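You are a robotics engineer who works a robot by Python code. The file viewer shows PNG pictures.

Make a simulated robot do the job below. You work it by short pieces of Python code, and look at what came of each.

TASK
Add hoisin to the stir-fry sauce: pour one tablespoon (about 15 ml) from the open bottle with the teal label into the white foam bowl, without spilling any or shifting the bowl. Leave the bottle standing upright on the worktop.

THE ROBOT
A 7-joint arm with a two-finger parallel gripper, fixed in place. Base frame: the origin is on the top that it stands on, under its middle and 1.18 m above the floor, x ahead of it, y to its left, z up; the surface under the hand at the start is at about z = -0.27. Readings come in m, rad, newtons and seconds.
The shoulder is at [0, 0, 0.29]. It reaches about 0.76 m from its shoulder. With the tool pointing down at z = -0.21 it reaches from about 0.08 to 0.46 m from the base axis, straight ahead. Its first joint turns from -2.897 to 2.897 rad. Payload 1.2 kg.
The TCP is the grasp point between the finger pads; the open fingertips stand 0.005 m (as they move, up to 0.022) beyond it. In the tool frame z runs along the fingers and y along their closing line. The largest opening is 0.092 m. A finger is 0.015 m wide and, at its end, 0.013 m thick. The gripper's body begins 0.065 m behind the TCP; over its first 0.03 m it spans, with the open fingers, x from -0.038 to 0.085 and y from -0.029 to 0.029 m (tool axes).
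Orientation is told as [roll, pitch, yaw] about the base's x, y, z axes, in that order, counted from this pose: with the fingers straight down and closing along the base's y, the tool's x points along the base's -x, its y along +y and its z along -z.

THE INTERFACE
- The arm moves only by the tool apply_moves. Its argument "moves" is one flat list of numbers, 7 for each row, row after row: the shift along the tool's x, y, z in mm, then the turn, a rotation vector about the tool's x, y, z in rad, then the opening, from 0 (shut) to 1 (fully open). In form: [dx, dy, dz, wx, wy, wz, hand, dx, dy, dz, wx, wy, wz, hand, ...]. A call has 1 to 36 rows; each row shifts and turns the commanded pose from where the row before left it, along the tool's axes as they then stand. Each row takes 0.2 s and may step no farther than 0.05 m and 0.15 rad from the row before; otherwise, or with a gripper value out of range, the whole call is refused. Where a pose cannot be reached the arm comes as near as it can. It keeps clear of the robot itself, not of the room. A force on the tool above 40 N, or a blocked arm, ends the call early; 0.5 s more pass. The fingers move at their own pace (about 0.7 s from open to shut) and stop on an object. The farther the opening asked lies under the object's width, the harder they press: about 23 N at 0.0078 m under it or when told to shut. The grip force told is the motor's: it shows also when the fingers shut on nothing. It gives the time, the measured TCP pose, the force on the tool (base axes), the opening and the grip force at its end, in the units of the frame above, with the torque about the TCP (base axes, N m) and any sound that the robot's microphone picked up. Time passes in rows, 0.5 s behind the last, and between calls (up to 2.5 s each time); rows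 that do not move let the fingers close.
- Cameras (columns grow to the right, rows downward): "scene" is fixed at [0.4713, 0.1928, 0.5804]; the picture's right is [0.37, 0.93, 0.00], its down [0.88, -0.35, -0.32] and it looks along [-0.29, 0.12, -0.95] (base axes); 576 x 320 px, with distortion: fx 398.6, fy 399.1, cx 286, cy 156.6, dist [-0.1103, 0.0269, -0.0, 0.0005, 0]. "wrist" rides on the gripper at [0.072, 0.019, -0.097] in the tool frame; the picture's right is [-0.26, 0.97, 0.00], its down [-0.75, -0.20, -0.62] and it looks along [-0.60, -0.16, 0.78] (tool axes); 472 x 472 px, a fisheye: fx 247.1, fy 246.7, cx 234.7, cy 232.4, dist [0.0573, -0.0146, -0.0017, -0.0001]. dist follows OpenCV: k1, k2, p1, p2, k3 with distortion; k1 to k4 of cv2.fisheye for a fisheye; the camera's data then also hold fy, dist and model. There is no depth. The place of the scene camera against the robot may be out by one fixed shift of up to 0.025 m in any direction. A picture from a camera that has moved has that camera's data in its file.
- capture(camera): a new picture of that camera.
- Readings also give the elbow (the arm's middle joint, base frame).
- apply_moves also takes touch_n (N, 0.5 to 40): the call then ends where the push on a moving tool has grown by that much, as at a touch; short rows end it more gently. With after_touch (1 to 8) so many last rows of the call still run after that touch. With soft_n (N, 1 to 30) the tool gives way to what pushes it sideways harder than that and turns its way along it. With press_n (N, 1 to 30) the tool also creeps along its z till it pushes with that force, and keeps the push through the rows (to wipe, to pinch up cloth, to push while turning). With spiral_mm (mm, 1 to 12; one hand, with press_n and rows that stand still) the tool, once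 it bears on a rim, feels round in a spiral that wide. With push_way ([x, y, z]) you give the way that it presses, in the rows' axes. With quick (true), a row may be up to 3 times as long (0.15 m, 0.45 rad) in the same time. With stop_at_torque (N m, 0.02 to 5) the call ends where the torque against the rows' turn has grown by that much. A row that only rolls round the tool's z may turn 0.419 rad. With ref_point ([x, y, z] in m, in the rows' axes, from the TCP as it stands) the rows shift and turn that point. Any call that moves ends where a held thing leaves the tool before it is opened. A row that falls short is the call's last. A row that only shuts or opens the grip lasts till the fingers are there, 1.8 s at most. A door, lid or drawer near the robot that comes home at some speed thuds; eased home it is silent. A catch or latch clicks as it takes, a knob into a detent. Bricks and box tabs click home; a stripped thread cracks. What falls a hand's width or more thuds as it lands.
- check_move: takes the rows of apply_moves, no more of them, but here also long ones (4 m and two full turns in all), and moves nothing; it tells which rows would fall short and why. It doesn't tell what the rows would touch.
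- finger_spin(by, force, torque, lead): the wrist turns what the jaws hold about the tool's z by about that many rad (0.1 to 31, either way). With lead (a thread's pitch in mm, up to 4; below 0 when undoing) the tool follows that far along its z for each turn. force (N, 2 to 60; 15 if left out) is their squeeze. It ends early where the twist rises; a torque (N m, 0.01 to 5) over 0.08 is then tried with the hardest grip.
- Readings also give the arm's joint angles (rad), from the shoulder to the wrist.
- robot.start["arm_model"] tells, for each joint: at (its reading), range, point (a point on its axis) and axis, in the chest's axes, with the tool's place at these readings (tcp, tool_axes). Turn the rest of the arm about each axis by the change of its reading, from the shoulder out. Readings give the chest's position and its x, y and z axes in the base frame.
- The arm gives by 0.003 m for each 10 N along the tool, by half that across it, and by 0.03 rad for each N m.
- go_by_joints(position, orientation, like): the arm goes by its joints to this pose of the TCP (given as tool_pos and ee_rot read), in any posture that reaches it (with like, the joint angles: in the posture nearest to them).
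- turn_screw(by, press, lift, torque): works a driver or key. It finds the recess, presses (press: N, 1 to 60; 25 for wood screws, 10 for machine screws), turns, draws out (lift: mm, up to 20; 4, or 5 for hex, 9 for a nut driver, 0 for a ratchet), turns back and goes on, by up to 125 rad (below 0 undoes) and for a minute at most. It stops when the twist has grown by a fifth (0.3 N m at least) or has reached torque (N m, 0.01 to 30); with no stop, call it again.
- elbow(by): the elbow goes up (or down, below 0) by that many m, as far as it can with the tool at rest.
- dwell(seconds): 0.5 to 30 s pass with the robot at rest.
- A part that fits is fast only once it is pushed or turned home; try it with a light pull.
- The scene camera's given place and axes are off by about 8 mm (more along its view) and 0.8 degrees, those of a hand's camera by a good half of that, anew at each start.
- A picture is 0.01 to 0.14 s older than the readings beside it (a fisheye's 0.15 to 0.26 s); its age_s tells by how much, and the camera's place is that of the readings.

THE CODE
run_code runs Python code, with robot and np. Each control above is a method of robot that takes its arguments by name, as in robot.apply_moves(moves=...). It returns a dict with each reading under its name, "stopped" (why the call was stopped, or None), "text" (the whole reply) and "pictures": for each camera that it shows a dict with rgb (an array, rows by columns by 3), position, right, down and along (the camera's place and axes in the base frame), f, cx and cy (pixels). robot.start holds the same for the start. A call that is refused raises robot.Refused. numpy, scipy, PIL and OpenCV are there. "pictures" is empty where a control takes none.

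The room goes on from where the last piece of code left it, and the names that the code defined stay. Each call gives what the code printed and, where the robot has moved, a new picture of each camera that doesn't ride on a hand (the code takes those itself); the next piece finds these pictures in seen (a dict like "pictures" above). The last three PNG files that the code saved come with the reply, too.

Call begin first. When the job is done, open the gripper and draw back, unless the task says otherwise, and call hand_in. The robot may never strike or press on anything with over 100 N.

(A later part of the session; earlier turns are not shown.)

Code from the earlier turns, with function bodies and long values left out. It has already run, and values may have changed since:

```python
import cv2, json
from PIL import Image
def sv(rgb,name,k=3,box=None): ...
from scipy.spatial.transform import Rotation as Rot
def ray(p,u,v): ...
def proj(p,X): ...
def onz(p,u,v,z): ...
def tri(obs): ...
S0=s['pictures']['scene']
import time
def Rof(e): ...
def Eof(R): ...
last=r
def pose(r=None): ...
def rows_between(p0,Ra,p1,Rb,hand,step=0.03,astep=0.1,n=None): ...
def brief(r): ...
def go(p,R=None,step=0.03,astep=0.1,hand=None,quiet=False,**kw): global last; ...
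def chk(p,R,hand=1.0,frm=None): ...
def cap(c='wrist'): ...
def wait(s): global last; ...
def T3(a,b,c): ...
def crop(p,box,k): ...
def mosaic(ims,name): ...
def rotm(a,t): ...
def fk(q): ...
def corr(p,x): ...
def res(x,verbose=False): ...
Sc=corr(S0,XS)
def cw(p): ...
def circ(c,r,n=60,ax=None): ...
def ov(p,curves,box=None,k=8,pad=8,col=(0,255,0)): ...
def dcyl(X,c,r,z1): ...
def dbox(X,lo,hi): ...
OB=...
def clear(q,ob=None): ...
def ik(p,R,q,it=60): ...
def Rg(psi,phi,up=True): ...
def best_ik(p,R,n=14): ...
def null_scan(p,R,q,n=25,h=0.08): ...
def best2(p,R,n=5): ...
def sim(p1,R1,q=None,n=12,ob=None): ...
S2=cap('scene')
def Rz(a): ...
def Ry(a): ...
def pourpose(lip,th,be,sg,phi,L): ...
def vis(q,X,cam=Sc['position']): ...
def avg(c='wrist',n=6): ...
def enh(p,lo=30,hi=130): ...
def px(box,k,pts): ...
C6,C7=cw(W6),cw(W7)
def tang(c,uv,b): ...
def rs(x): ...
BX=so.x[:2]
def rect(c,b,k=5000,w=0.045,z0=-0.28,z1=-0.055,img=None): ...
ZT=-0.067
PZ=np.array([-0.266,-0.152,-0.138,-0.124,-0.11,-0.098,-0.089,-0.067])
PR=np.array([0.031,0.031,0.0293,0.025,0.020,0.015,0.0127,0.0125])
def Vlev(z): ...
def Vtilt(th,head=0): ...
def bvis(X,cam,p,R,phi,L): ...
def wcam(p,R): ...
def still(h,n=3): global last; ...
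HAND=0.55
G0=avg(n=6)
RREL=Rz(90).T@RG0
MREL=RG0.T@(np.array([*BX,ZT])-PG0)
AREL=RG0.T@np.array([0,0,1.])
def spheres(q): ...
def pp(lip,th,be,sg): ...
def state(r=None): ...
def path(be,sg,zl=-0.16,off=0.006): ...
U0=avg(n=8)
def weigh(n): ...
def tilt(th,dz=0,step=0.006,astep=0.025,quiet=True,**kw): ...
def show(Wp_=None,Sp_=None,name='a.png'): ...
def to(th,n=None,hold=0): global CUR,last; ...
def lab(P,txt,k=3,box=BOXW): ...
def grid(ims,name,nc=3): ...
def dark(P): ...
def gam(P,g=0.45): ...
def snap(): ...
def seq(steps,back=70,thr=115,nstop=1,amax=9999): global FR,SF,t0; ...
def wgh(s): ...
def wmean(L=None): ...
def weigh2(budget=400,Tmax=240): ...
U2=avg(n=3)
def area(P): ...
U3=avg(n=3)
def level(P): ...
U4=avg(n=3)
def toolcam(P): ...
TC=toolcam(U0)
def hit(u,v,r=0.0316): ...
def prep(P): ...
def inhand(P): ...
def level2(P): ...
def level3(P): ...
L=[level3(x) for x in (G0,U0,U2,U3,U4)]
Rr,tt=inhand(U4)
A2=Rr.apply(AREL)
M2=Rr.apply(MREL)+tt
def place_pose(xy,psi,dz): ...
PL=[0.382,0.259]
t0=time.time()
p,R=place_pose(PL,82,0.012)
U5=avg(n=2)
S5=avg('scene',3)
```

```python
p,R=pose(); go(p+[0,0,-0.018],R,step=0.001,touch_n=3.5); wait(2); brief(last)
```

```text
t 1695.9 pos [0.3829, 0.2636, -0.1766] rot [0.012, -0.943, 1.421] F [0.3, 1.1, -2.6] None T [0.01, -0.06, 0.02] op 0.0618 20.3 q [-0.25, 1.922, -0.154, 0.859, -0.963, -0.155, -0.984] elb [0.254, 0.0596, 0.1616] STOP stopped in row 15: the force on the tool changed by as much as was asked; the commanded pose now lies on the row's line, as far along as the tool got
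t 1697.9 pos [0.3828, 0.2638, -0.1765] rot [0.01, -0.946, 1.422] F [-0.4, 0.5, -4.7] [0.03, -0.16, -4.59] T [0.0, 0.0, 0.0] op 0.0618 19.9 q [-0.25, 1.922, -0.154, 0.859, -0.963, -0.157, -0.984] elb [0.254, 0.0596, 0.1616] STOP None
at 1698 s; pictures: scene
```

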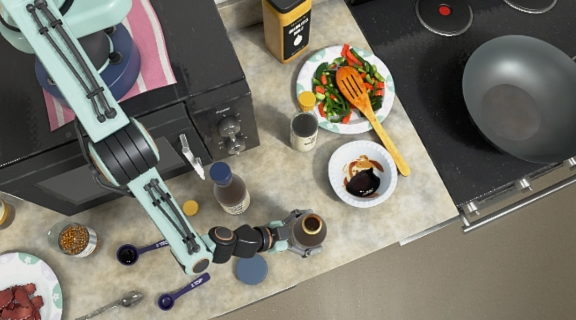

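```python
for i in range(8):
    p,R=pose(); d=R.T@np.array([0,0,-0.6])
    last=robot.apply_moves(moves=[*map(float,d),0,0,0,HAND]); wait(1.2); print(last['tool_pos'],last['mean force'],last['ft_torque'])
    if last['mean force'][2]>-1.0: break
sv(cap()['rgb'],'w.png',2)
```

```text
[0.383, 0.264, -0.1766] [0.32, 0.05, -1.63] [0.03, 0.0, -0.06]
[0.383, 0.264, -0.1766] [1.09, 0.52, -0.35] [0.08, -0.03, -0.02]
at 1701 s; pictures: scene, w.png
```

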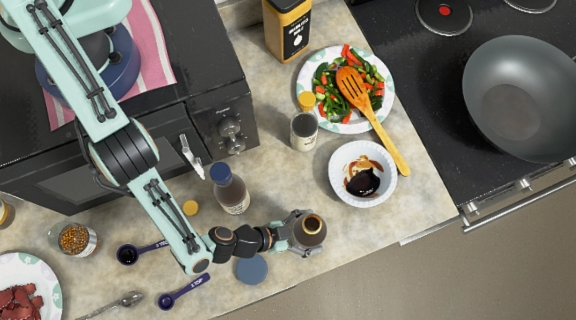

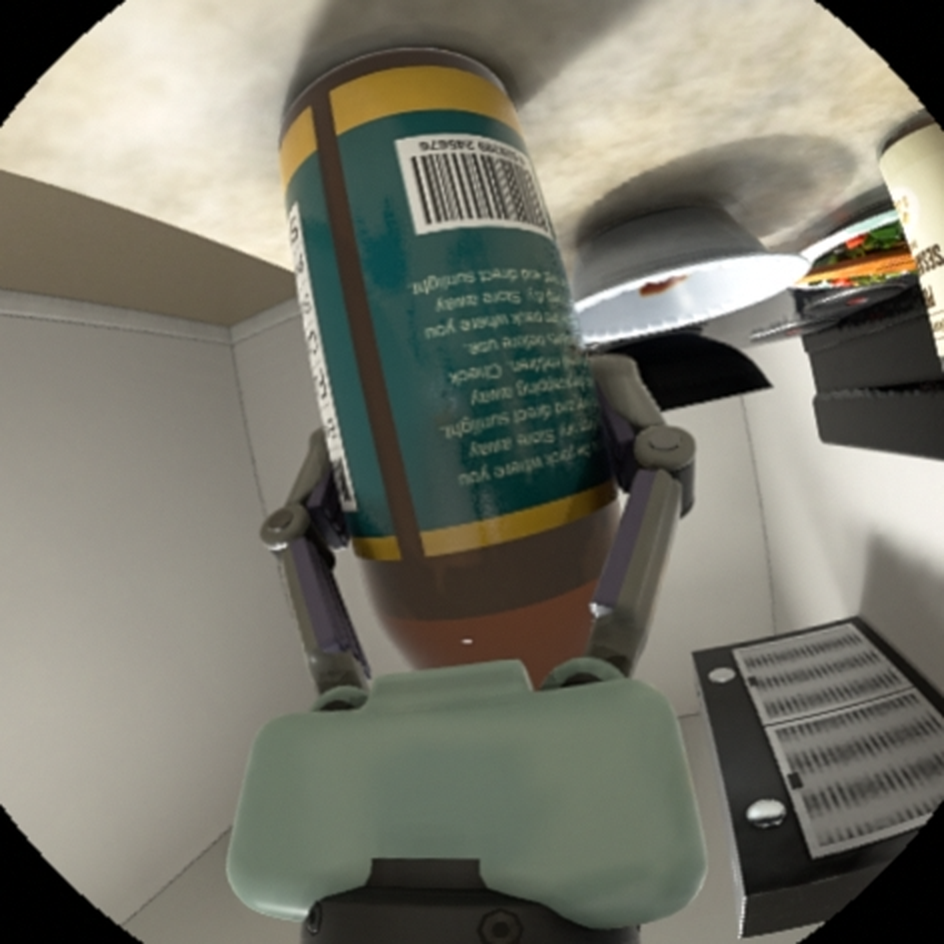

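```python
still(0.66,3); still(0.74,3); still(1.0,4); HAND=1.0
p,R=pose()
go([0.381,0.228,-0.135],R,step=0.006,touch_n=4); wait(0.6)
go([0.385,0.19,-0.09],Rg(82,42,False),step=0.008,astep=0.04,touch_n=5); wait(0.8)
W10=avg(n=3); sv(W10['rgb'],'w.png',2)
```

```text
t 1702.2 pos [0.3826, 0.2638, -0.1766] rot [0.014, -0.945, 1.422] F [1.0, -0.6, -1.2] [0.46, -0.12, -1.52] T [-0.01, 0.05, 0.01] op 0.0618 3.0 q [-0.25, 1.923, -0.154, 0.857, -0.963, -0.155, -0.984] elb [0.2562, 0.0589, 0.1637] STOP None
t 1703.2 pos [0.3826, 0.2638, -0.1767] rot [0.014, -0.945, 1.422] F [-0.5, -0.2, -1.1] [0.07, -0.28, -0.07] T [0.01, -0.04, 0.06] op 0.0677 0.1 q [-0.25, 1.923, -0.154, 0.857, -0.963, -0.155, -0.984] elb [0.2562, 0.0589, 0.1637] STOP None
t 1704.6 pos [0.3826, 0.2638, -0.1767] rot [0.014, -0.945, 1.422] F [1.0, 0.7, -0.2] [-0.15, 0.09, 0.01] T [-0.01, 0.01, -0.04] op 0.0918 0.0 q [-0.25, 1.923, -0.154, 0.857, -0.963, -0.155, -0.984] elb [0.2562, 0.0589, 0.1637] STOP None
t 1707.2 pos [0.3825, 0.2289, -0.1372] rot [0.012, -0.945, 1.42] F [-0.1, 0.3, 0.0] None T [0.03, 0.0, 0.0] op 0.0918 0.1 q [-0.211, 1.747, -0.227, 1.148, -1.075, -0.202, -1.105] elb [0.2767, 0.054, 0.2161] STOP None
t 1710.8 pos [0.3823, 0.1891, -0.0891] rot [0.0, -0.841, 1.427] F [0.8, 0.6, -0.2] None T [0.03, -0.03, 0.0] op 0.0918 0.0 q [-0.229, 1.52, -0.323, 1.447, -1.094, -0.183, -1.164] elb [0.2857, 0.0564, 0.2755] STOP None
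at 1712 s; pictures: scene, w.png
```

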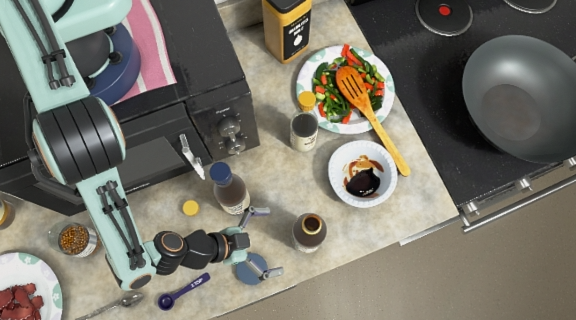

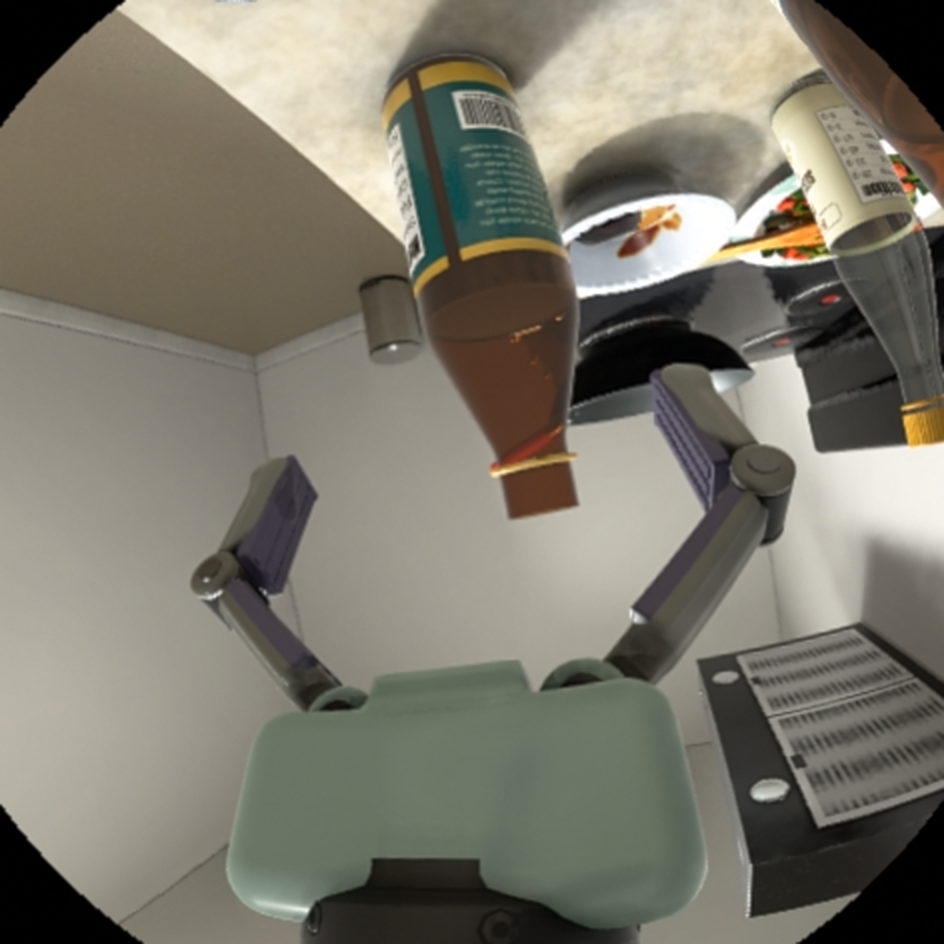

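```python
S6=avg('scene',2); b2=onz(Sc,310.5,223.5,-0.084)[:2]-np.array([0.0002,0.0009]); print(b2)
mosaic([rect(C7,BX,z0=-0.19),rect(cw(W10),np.array([0.3835,0.2625]),z0=-0.19)],'b.png')
go([0.385,0.17,0.04],Rg(82,58,False),step=0.015,astep=0.05); wait(0.5)
go([0.33,0.22,0.12],Rof([0,0,0.6]),step=0.02,astep=0.08); wait(30); brief(last)
W11=avg(n=3); sv(W11['rgb'],'w.png',2)
S7=avg('scene',3)
m=Image.new('RGB',(1152,1280)); m.paste(crop(S0,(0,0,576,320),2),(0,0)); m.paste(crop(S7,(0,0,576,320),2),(0,640)); m.save('a.png')
```

```text
[0.382  0.2597]
t 1713.9 pos [0.3862, 0.1703, 0.0417] rot [-0.001, -0.56, 1.426] F [0.3, 0.4, -0.4] None T [-0.02, -0.01, 0.01] op 0.0918 0.0 q [-0.447, 1.009, -0.515, 1.798, -0.956, 0.073, -0.99] elb [0.2417, 0.0987, 0.4213] STOP None
t 1717.3 pos [0.3293, 0.2204, 0.1182] rot [-0.001, 0.0, 0.605] F [0.3, 0.0, -0.4] None T [-0.02, 0.01, 0.02] op 0.0918 0.1 q [-0.899, 0.71, -0.49, 1.78, -0.401, 0.672, 0.168] elb [0.1394, 0.153, 0.4934] STOP None
t 1747.3 pos [0.3294, 0.2204, 0.1179] rot [0.001, 0.0, 0.607] F [1.1, 0.3, -0.6] [0.0, 0.0, 0.02] T [0.02, -0.01, 0.01] op 0.0918 0.1 q [-0.899, 0.71, -0.49, 1.78, -0.403, 0.67, 0.166] elb [0.1394, 0.153, 0.4934] STOP None
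at 1747 s; pictures: scene, b.png, w.png, a.png
```

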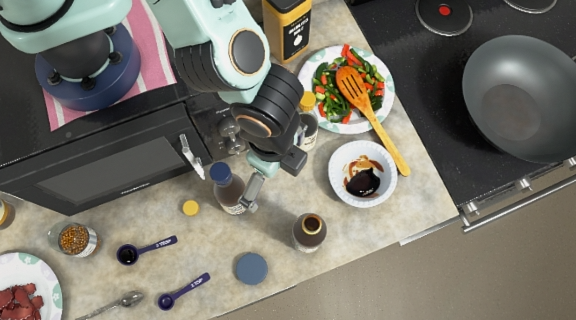

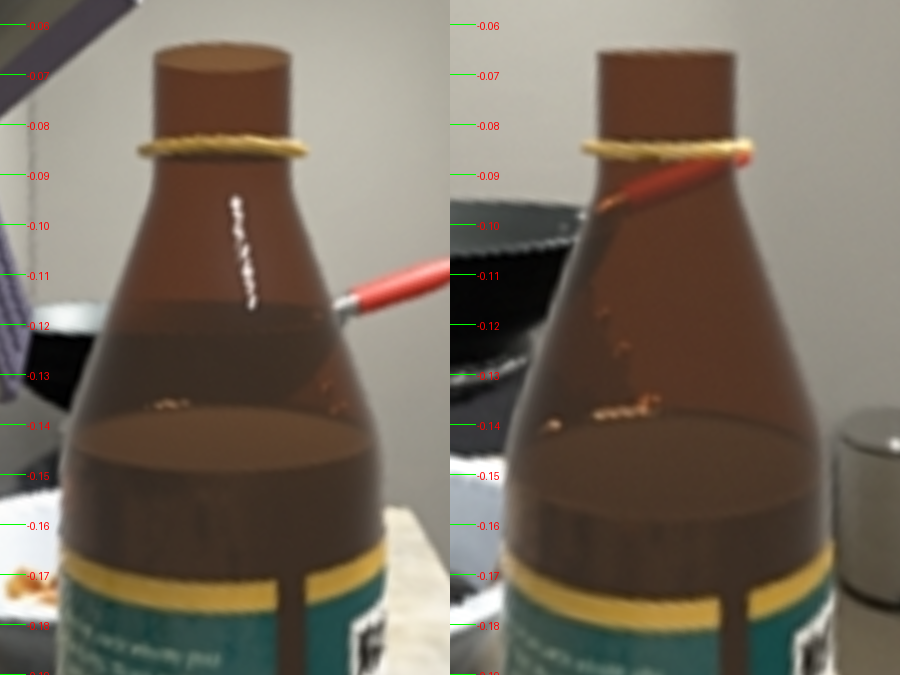

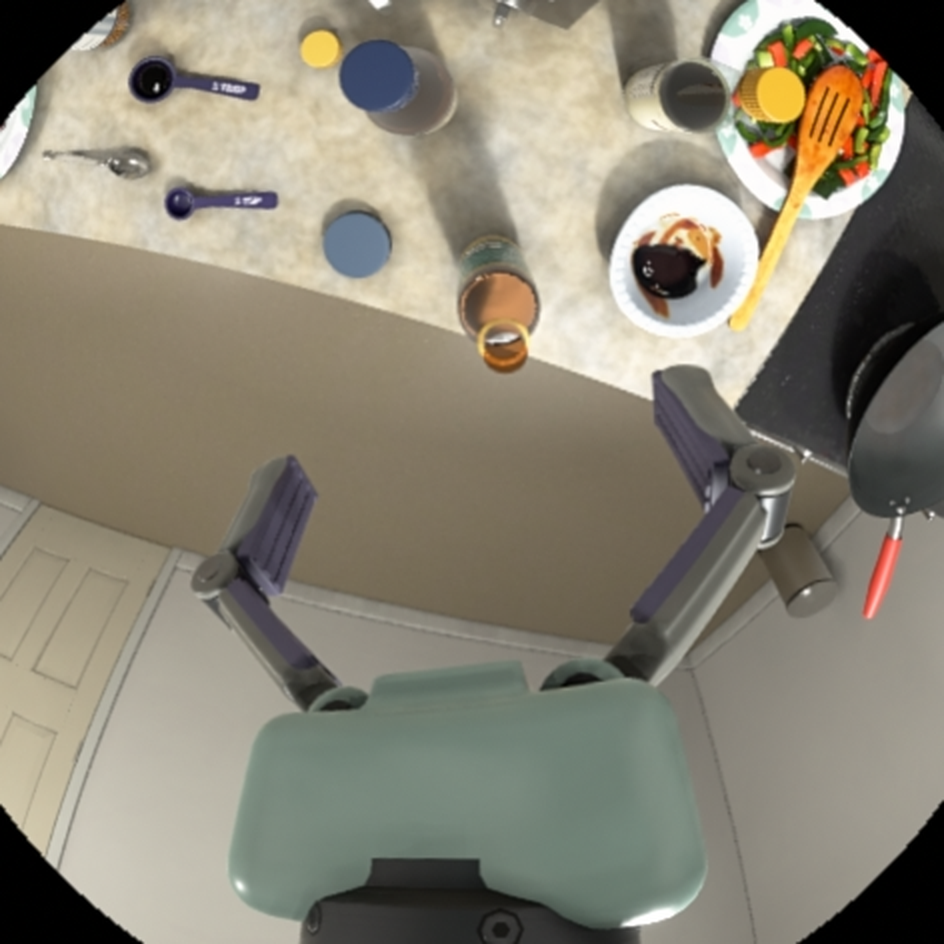

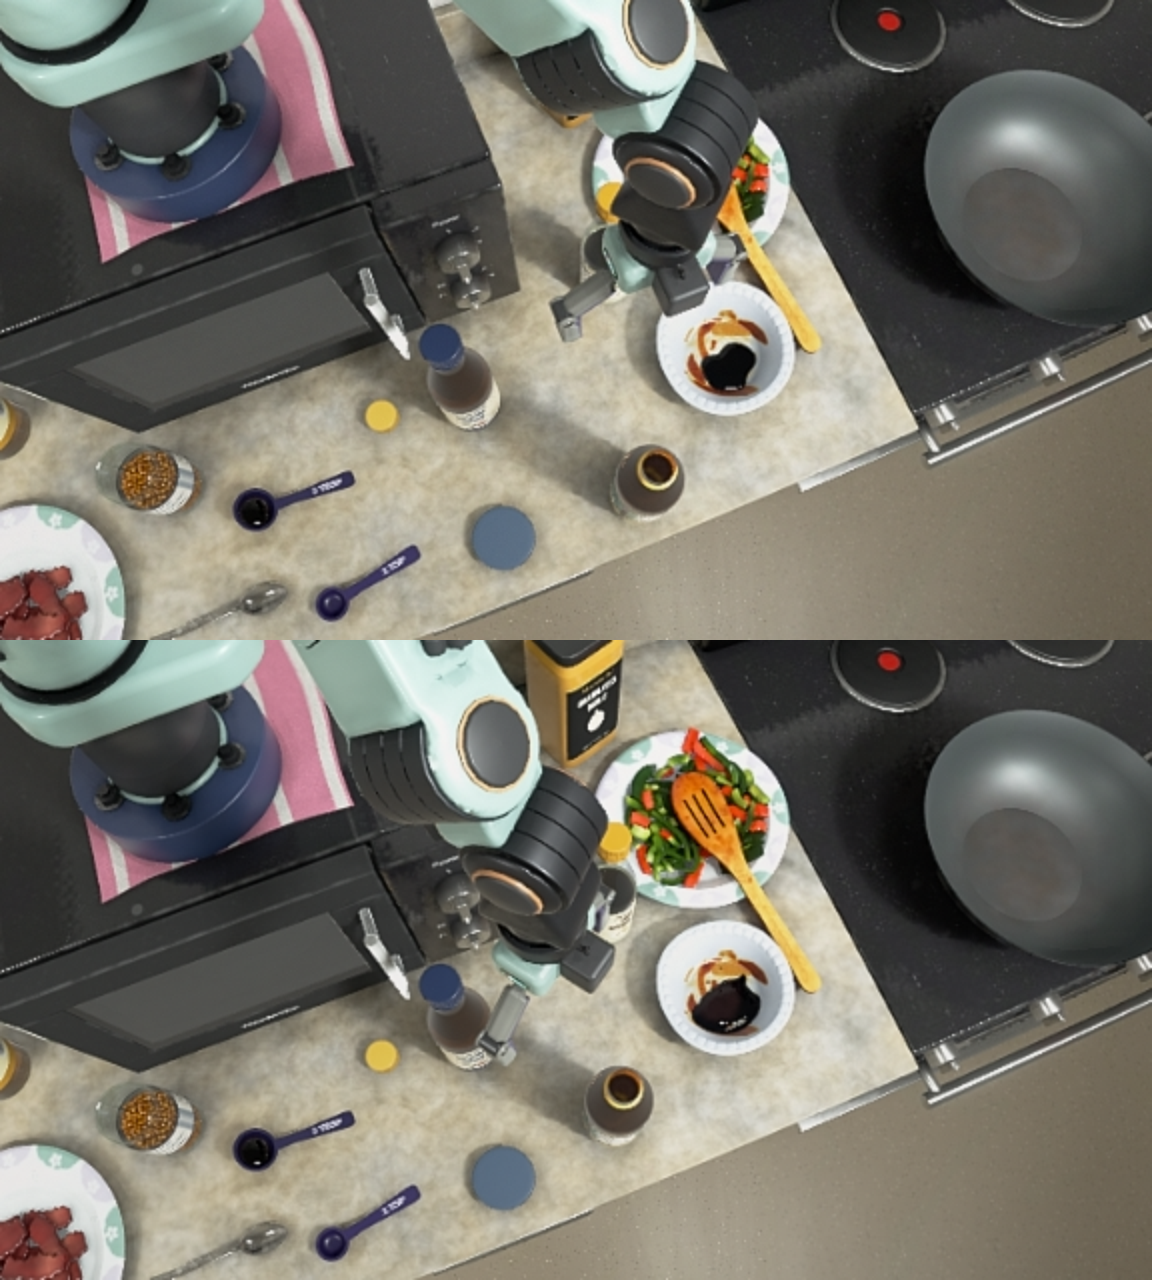

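Request:
hand_in()

```text
Handed in.
```

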